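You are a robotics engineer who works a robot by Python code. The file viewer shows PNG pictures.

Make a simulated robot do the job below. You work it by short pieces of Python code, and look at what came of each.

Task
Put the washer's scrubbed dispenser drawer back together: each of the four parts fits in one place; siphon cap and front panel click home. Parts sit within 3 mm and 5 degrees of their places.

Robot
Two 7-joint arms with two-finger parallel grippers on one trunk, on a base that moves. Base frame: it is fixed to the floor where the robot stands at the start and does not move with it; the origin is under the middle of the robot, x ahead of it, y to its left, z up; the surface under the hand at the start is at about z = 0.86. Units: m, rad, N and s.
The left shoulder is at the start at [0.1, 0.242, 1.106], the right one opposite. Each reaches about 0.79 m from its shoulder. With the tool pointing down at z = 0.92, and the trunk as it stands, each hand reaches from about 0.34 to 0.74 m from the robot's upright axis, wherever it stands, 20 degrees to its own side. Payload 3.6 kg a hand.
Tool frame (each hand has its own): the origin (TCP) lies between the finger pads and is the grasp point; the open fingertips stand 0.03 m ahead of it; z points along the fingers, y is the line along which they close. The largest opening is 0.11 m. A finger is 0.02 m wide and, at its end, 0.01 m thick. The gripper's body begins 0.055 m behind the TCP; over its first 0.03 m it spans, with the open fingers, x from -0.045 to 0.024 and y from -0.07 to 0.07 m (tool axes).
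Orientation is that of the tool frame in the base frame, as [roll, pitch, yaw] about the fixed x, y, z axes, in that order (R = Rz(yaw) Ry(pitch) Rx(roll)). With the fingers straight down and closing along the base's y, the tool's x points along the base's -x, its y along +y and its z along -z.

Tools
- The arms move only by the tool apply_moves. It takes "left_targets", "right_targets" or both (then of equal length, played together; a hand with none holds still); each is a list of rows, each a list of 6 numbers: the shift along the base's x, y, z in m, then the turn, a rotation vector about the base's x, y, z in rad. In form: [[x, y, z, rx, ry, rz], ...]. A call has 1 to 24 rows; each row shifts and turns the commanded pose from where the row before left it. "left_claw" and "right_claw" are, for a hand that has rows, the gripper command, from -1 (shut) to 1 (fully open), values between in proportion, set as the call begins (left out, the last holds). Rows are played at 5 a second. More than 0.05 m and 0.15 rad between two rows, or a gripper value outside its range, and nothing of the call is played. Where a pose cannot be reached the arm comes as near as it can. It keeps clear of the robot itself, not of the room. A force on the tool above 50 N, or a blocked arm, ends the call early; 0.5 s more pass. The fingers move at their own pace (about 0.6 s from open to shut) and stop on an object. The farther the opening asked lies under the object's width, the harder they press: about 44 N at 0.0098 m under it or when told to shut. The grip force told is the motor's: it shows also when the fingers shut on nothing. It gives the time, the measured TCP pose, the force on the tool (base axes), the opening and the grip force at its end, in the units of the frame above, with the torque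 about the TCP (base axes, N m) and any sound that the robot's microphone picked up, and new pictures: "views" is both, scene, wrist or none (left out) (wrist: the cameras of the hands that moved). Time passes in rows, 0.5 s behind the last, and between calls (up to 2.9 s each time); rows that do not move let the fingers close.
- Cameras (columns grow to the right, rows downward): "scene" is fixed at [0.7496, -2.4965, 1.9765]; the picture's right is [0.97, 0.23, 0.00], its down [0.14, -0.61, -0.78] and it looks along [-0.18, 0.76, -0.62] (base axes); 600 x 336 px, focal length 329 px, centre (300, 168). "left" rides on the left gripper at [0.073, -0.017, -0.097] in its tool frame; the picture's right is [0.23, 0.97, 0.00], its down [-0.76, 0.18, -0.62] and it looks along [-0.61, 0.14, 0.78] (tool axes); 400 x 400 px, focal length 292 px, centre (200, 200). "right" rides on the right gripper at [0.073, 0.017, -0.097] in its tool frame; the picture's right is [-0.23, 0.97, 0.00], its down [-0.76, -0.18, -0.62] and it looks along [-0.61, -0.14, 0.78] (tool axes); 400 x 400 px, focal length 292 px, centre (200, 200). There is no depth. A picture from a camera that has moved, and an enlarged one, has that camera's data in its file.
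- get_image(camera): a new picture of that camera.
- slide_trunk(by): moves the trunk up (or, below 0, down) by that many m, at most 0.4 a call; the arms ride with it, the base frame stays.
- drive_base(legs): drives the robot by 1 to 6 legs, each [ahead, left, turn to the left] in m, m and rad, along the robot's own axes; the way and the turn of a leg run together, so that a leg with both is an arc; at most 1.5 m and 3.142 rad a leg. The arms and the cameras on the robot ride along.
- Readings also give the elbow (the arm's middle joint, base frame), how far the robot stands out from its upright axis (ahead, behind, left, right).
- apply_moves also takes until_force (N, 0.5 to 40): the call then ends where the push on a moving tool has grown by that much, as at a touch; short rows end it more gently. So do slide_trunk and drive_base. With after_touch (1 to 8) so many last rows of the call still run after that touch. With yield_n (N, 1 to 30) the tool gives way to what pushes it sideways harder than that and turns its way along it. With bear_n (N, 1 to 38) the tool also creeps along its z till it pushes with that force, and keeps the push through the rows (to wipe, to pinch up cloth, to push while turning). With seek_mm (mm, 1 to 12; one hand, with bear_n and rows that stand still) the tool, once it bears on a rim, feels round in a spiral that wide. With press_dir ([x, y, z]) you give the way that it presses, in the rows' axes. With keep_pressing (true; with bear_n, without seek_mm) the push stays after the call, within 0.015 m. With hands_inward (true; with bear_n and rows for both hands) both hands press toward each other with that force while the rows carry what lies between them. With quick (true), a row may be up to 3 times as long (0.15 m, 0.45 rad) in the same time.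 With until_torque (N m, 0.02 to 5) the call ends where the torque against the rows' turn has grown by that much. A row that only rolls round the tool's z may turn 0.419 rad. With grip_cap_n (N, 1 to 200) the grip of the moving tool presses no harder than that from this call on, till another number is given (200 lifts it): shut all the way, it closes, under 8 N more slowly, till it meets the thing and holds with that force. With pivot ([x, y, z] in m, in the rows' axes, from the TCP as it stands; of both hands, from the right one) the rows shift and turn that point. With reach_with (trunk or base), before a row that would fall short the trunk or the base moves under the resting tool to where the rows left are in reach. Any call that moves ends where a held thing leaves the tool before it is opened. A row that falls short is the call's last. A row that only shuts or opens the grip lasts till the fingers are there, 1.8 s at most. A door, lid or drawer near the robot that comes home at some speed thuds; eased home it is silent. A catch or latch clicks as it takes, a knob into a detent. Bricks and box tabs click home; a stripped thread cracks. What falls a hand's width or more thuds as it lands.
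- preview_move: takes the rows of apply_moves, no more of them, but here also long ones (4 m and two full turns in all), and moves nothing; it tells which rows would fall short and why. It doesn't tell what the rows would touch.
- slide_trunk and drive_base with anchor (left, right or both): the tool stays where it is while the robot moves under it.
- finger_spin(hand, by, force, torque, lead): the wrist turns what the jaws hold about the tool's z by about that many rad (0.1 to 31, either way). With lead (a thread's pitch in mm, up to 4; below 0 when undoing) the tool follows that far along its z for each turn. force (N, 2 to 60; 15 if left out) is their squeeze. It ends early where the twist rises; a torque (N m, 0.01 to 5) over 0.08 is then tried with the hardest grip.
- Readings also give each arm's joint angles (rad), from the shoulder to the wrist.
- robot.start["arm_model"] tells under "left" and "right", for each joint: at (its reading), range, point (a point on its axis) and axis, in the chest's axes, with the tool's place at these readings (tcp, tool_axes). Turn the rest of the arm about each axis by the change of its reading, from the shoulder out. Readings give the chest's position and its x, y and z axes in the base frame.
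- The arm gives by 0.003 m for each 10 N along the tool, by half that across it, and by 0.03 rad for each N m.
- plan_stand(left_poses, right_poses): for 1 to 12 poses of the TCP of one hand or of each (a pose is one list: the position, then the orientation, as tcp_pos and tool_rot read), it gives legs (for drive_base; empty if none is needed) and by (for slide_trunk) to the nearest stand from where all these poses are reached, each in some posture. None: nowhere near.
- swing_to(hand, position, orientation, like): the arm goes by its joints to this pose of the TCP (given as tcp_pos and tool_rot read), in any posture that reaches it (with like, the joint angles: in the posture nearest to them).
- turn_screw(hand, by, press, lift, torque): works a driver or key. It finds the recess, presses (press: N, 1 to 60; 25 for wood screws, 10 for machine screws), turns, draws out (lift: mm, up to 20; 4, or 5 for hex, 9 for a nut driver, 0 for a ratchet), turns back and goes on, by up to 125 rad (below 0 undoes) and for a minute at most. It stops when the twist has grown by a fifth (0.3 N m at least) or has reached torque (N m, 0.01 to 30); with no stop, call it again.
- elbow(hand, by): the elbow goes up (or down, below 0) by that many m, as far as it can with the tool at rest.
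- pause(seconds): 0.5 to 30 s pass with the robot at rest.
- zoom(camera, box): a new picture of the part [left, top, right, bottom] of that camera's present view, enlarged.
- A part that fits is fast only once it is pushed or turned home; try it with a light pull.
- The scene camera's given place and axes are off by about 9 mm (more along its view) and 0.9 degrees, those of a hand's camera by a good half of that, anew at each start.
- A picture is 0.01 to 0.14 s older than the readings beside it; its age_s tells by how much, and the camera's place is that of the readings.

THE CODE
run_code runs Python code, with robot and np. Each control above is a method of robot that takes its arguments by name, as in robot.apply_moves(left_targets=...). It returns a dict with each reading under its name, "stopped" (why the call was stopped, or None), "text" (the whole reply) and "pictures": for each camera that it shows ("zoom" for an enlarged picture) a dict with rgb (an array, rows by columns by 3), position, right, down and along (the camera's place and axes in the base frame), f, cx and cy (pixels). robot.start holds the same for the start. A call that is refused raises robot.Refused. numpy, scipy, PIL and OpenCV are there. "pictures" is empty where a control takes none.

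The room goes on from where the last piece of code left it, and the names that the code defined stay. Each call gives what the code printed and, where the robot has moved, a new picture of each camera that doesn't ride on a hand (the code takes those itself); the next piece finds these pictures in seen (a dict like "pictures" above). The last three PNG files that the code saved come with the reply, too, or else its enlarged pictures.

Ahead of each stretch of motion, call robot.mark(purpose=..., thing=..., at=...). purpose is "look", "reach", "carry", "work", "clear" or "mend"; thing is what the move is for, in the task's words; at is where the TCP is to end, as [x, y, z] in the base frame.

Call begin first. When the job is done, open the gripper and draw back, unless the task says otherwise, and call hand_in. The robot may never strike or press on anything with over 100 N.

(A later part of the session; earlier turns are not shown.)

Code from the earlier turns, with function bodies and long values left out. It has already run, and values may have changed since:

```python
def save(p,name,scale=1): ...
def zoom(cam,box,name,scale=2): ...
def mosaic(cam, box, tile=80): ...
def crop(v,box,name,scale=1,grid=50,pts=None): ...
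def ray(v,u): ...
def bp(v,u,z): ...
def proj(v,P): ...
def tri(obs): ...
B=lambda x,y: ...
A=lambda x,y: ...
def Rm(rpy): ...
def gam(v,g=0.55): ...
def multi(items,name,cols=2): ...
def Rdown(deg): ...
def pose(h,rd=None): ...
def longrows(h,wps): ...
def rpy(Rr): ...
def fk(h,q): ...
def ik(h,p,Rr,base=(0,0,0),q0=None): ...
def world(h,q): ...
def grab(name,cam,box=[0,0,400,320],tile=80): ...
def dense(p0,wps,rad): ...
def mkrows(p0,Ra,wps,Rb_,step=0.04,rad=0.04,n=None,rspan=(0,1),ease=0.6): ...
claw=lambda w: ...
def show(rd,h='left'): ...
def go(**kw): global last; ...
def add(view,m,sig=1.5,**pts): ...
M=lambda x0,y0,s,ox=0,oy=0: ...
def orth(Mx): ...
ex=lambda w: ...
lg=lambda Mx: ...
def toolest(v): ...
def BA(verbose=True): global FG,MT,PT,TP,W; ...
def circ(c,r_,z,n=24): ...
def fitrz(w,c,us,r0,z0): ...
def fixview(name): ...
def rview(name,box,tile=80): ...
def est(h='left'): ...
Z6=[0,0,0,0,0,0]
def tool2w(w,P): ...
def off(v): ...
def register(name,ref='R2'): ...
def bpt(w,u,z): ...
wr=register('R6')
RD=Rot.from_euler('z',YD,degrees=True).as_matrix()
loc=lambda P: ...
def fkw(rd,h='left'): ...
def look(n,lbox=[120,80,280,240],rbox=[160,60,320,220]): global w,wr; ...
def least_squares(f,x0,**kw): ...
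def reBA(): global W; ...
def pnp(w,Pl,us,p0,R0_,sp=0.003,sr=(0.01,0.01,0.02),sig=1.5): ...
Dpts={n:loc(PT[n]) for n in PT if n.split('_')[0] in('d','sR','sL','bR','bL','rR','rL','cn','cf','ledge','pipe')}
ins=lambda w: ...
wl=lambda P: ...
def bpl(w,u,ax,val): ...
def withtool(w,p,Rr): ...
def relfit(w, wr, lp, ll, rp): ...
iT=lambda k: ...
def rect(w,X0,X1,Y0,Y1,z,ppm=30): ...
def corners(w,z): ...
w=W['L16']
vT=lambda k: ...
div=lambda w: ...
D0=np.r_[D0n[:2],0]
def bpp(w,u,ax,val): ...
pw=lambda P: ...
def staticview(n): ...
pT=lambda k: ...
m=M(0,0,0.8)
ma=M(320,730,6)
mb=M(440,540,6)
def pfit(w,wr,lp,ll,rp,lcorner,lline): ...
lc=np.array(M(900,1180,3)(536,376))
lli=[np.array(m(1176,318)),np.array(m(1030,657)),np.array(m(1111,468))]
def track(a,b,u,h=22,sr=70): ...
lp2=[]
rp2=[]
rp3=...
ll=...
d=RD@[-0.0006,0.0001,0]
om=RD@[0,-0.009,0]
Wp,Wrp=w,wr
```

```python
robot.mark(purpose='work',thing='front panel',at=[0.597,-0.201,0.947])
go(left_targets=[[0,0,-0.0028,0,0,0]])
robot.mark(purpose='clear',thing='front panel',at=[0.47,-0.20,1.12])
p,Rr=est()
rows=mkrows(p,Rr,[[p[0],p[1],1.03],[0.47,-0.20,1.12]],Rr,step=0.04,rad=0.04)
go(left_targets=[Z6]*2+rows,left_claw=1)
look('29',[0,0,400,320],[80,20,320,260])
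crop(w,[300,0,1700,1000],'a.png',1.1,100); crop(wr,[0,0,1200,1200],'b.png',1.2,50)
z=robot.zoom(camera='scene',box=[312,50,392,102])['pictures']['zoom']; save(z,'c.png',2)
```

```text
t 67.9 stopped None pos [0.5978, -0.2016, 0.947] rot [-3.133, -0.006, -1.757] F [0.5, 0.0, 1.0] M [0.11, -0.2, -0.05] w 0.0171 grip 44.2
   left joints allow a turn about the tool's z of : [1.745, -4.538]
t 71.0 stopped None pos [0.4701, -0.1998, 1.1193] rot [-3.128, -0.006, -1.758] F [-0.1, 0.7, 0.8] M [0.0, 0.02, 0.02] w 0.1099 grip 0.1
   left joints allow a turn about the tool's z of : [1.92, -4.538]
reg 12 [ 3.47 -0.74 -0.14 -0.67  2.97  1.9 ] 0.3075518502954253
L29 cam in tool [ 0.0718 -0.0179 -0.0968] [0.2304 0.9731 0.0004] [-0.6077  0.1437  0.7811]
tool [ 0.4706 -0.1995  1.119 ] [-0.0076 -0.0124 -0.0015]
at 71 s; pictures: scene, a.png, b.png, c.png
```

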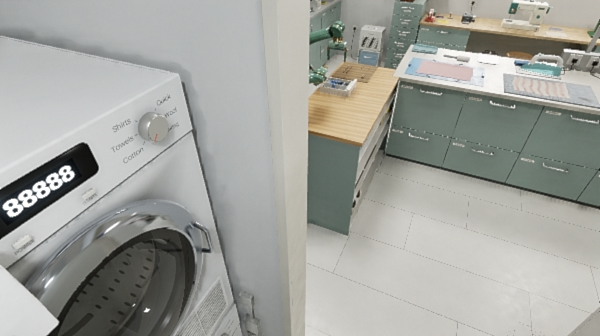

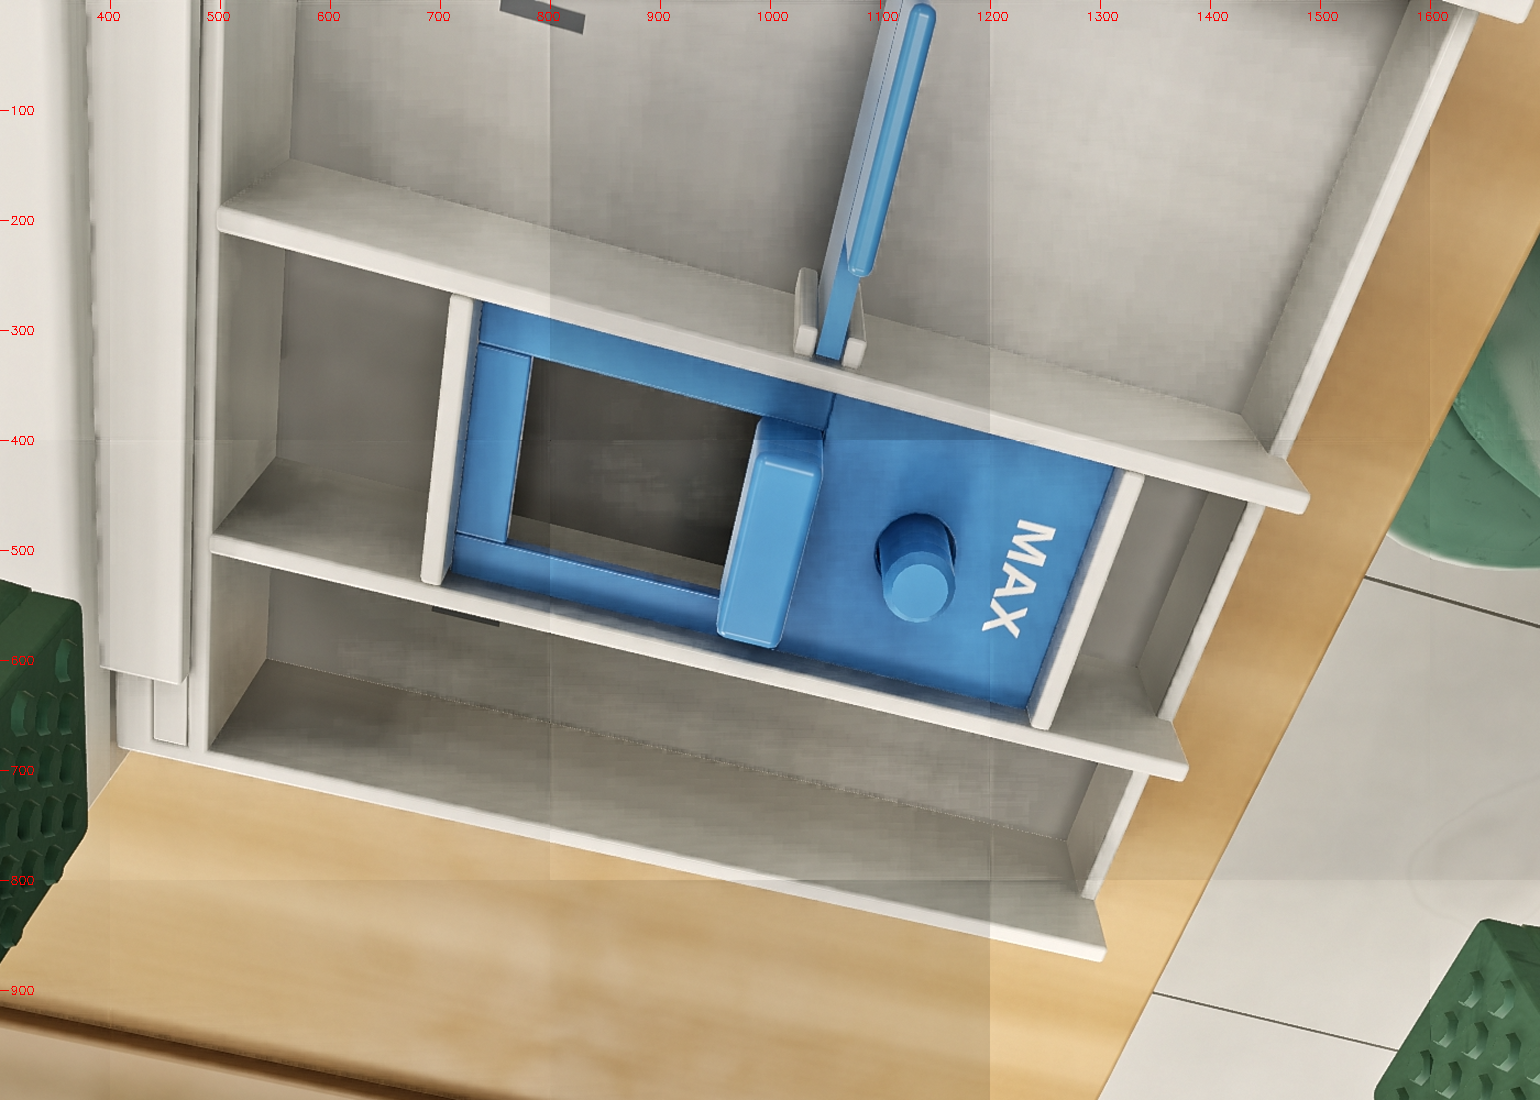

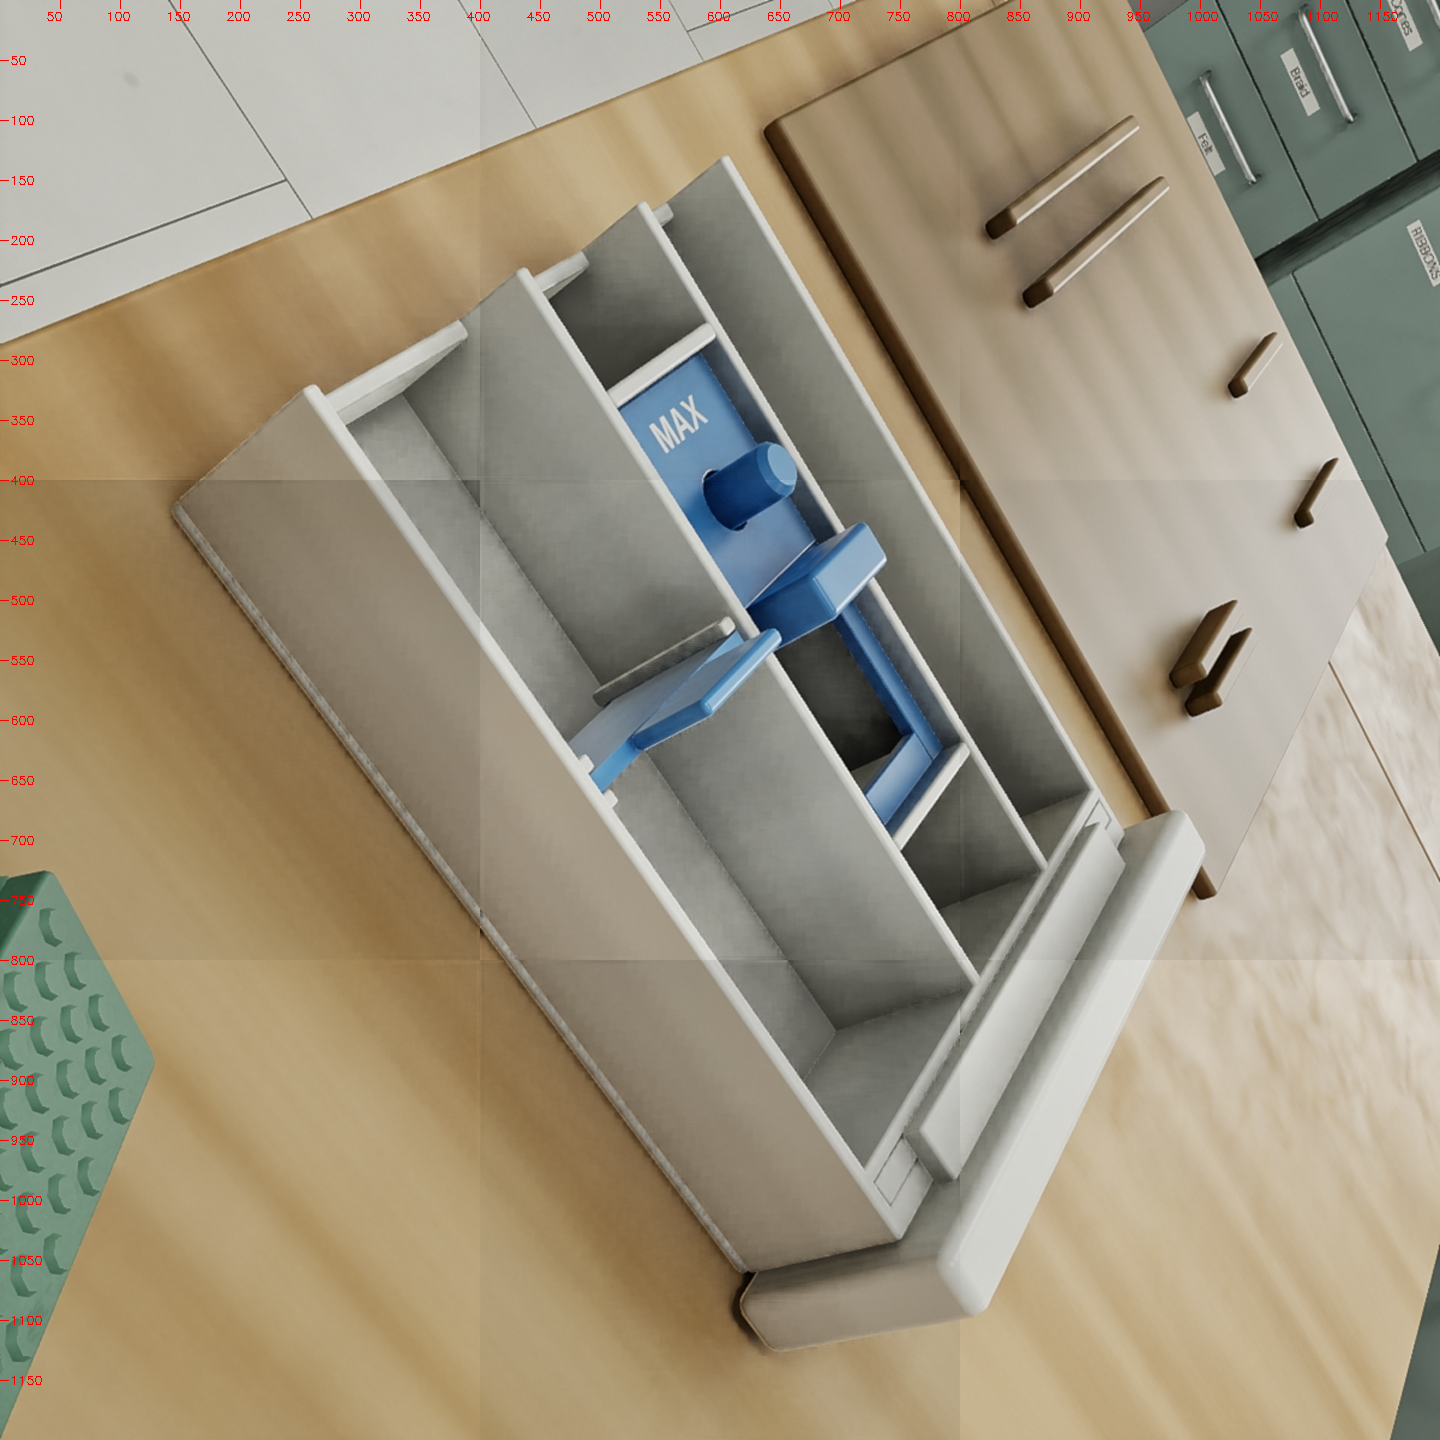

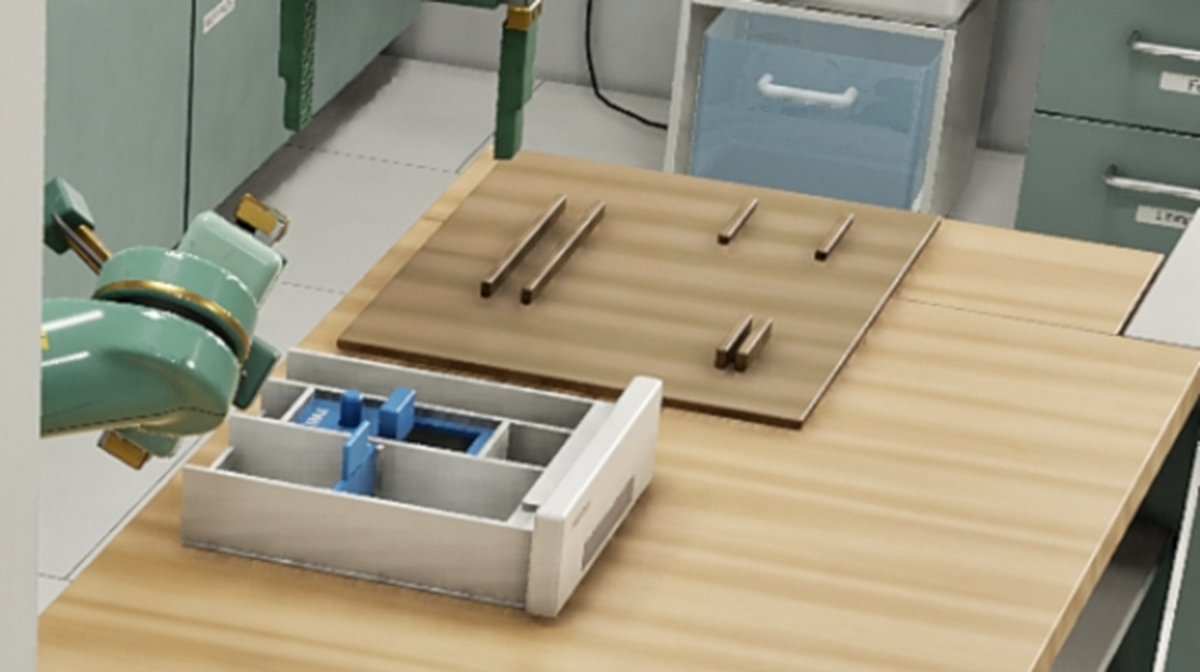

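```python
m=M(300,0,1.1); mr=M(0,0,1.2)
lp=[(Dpts[k],m(*u)) for k,u in dict(rL_f=(806,341),rL_n=(855,352),bL_n=(187,746),bL_f=(154,740),ff=(276,456),rf=(1241,414),d_fl=(118,748),d_nl=(1103,963)).items()]
w2=relfit(w,wr,lp,[],[])
for n,(a,b,e) in dict(cap_top=((920,591),(781,466),[-.040,.0155,.921]),insert_far_left=((452,571),(945,752),[.0444,.040,.9035]),insert_near_left=((1026,708),(701,351),[-.0704,.040,.9035]),divider_top=((837,361),(736,630),[-.017,-.0146,.9066]),panel_ledge=((185,686),(1102,822),[.091,.07,.916])).items():
    P,r_=tri([(w2,np.array(m(*a))),(wr,np.array(mr(*b)))]); print(n,loc(P),'off mm',((loc(P)-e)*1000).round(1),r_)
ws=staticview('R29'); o=dict(bR_n=(874,1183),bR_f=(890,1207),d_fr=(901,1242),d_nr=(303,388),d_nl=(729,155))
pnp(ws,[Dpts[k]-[0,0,.9095] for k in o],[mr(*u) for u in o.values()],D0+[0,0,.9095],RD,sp=np.array([.005,.005,.0002]),sr=(.0005,.0005,.02));
```

```text
rel [ 2.82 -0.03  0.05  0.12 -0.58 -1.23] res [ 0.2 -0.6 -0.   0.3  0.2  0.3 -0.1 -0.4 -0.5 -0.  -0.3  0.1  0.3  0.2  0.   0.1  0.9 -0.   0.1  0.1 -0.3 -0.1]
cap_top [-0.04    0.0156  0.9213] off mm [0.  0.1 0.3] [array([-0.6, -0.4]), array([-0.1, -0.5])]
insert_far_left [0.0449 0.0396 0.9037] off mm [ 0.5 -0.4  0.2] [array([-2.8, -1.5]), array([-0.8, -1.8])]
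insert_near_left [-0.0705  0.0397  0.9042] off mm [-0.1 -0.3  0.7] [array([0.6, 0.4]), array([0.1, 0.6])]
divider_top [-0.0169 -0.0147  0.9073] off mm [ 0.1 -0.1  0.7] [array([0.3, 0.2]), array([0.1, 0.3])]
panel_ledge [0.0905 0.0692 0.9162] off mm [-0.5 -0.8  0.2] [array([-2.3, -1. ]), array([-0.7, -1.3])]
pnp [-1.8  0.8  0.2 -0.  -0.   0.5] res [-0.5  0.1 -0.9 -0.8 -1.2 -1.3  1.2  1.4 -1.   1.1]
at 71 s; pictures: none, as the robot has not moved
```

Request:
hand_in()

```text
Handed in.
```

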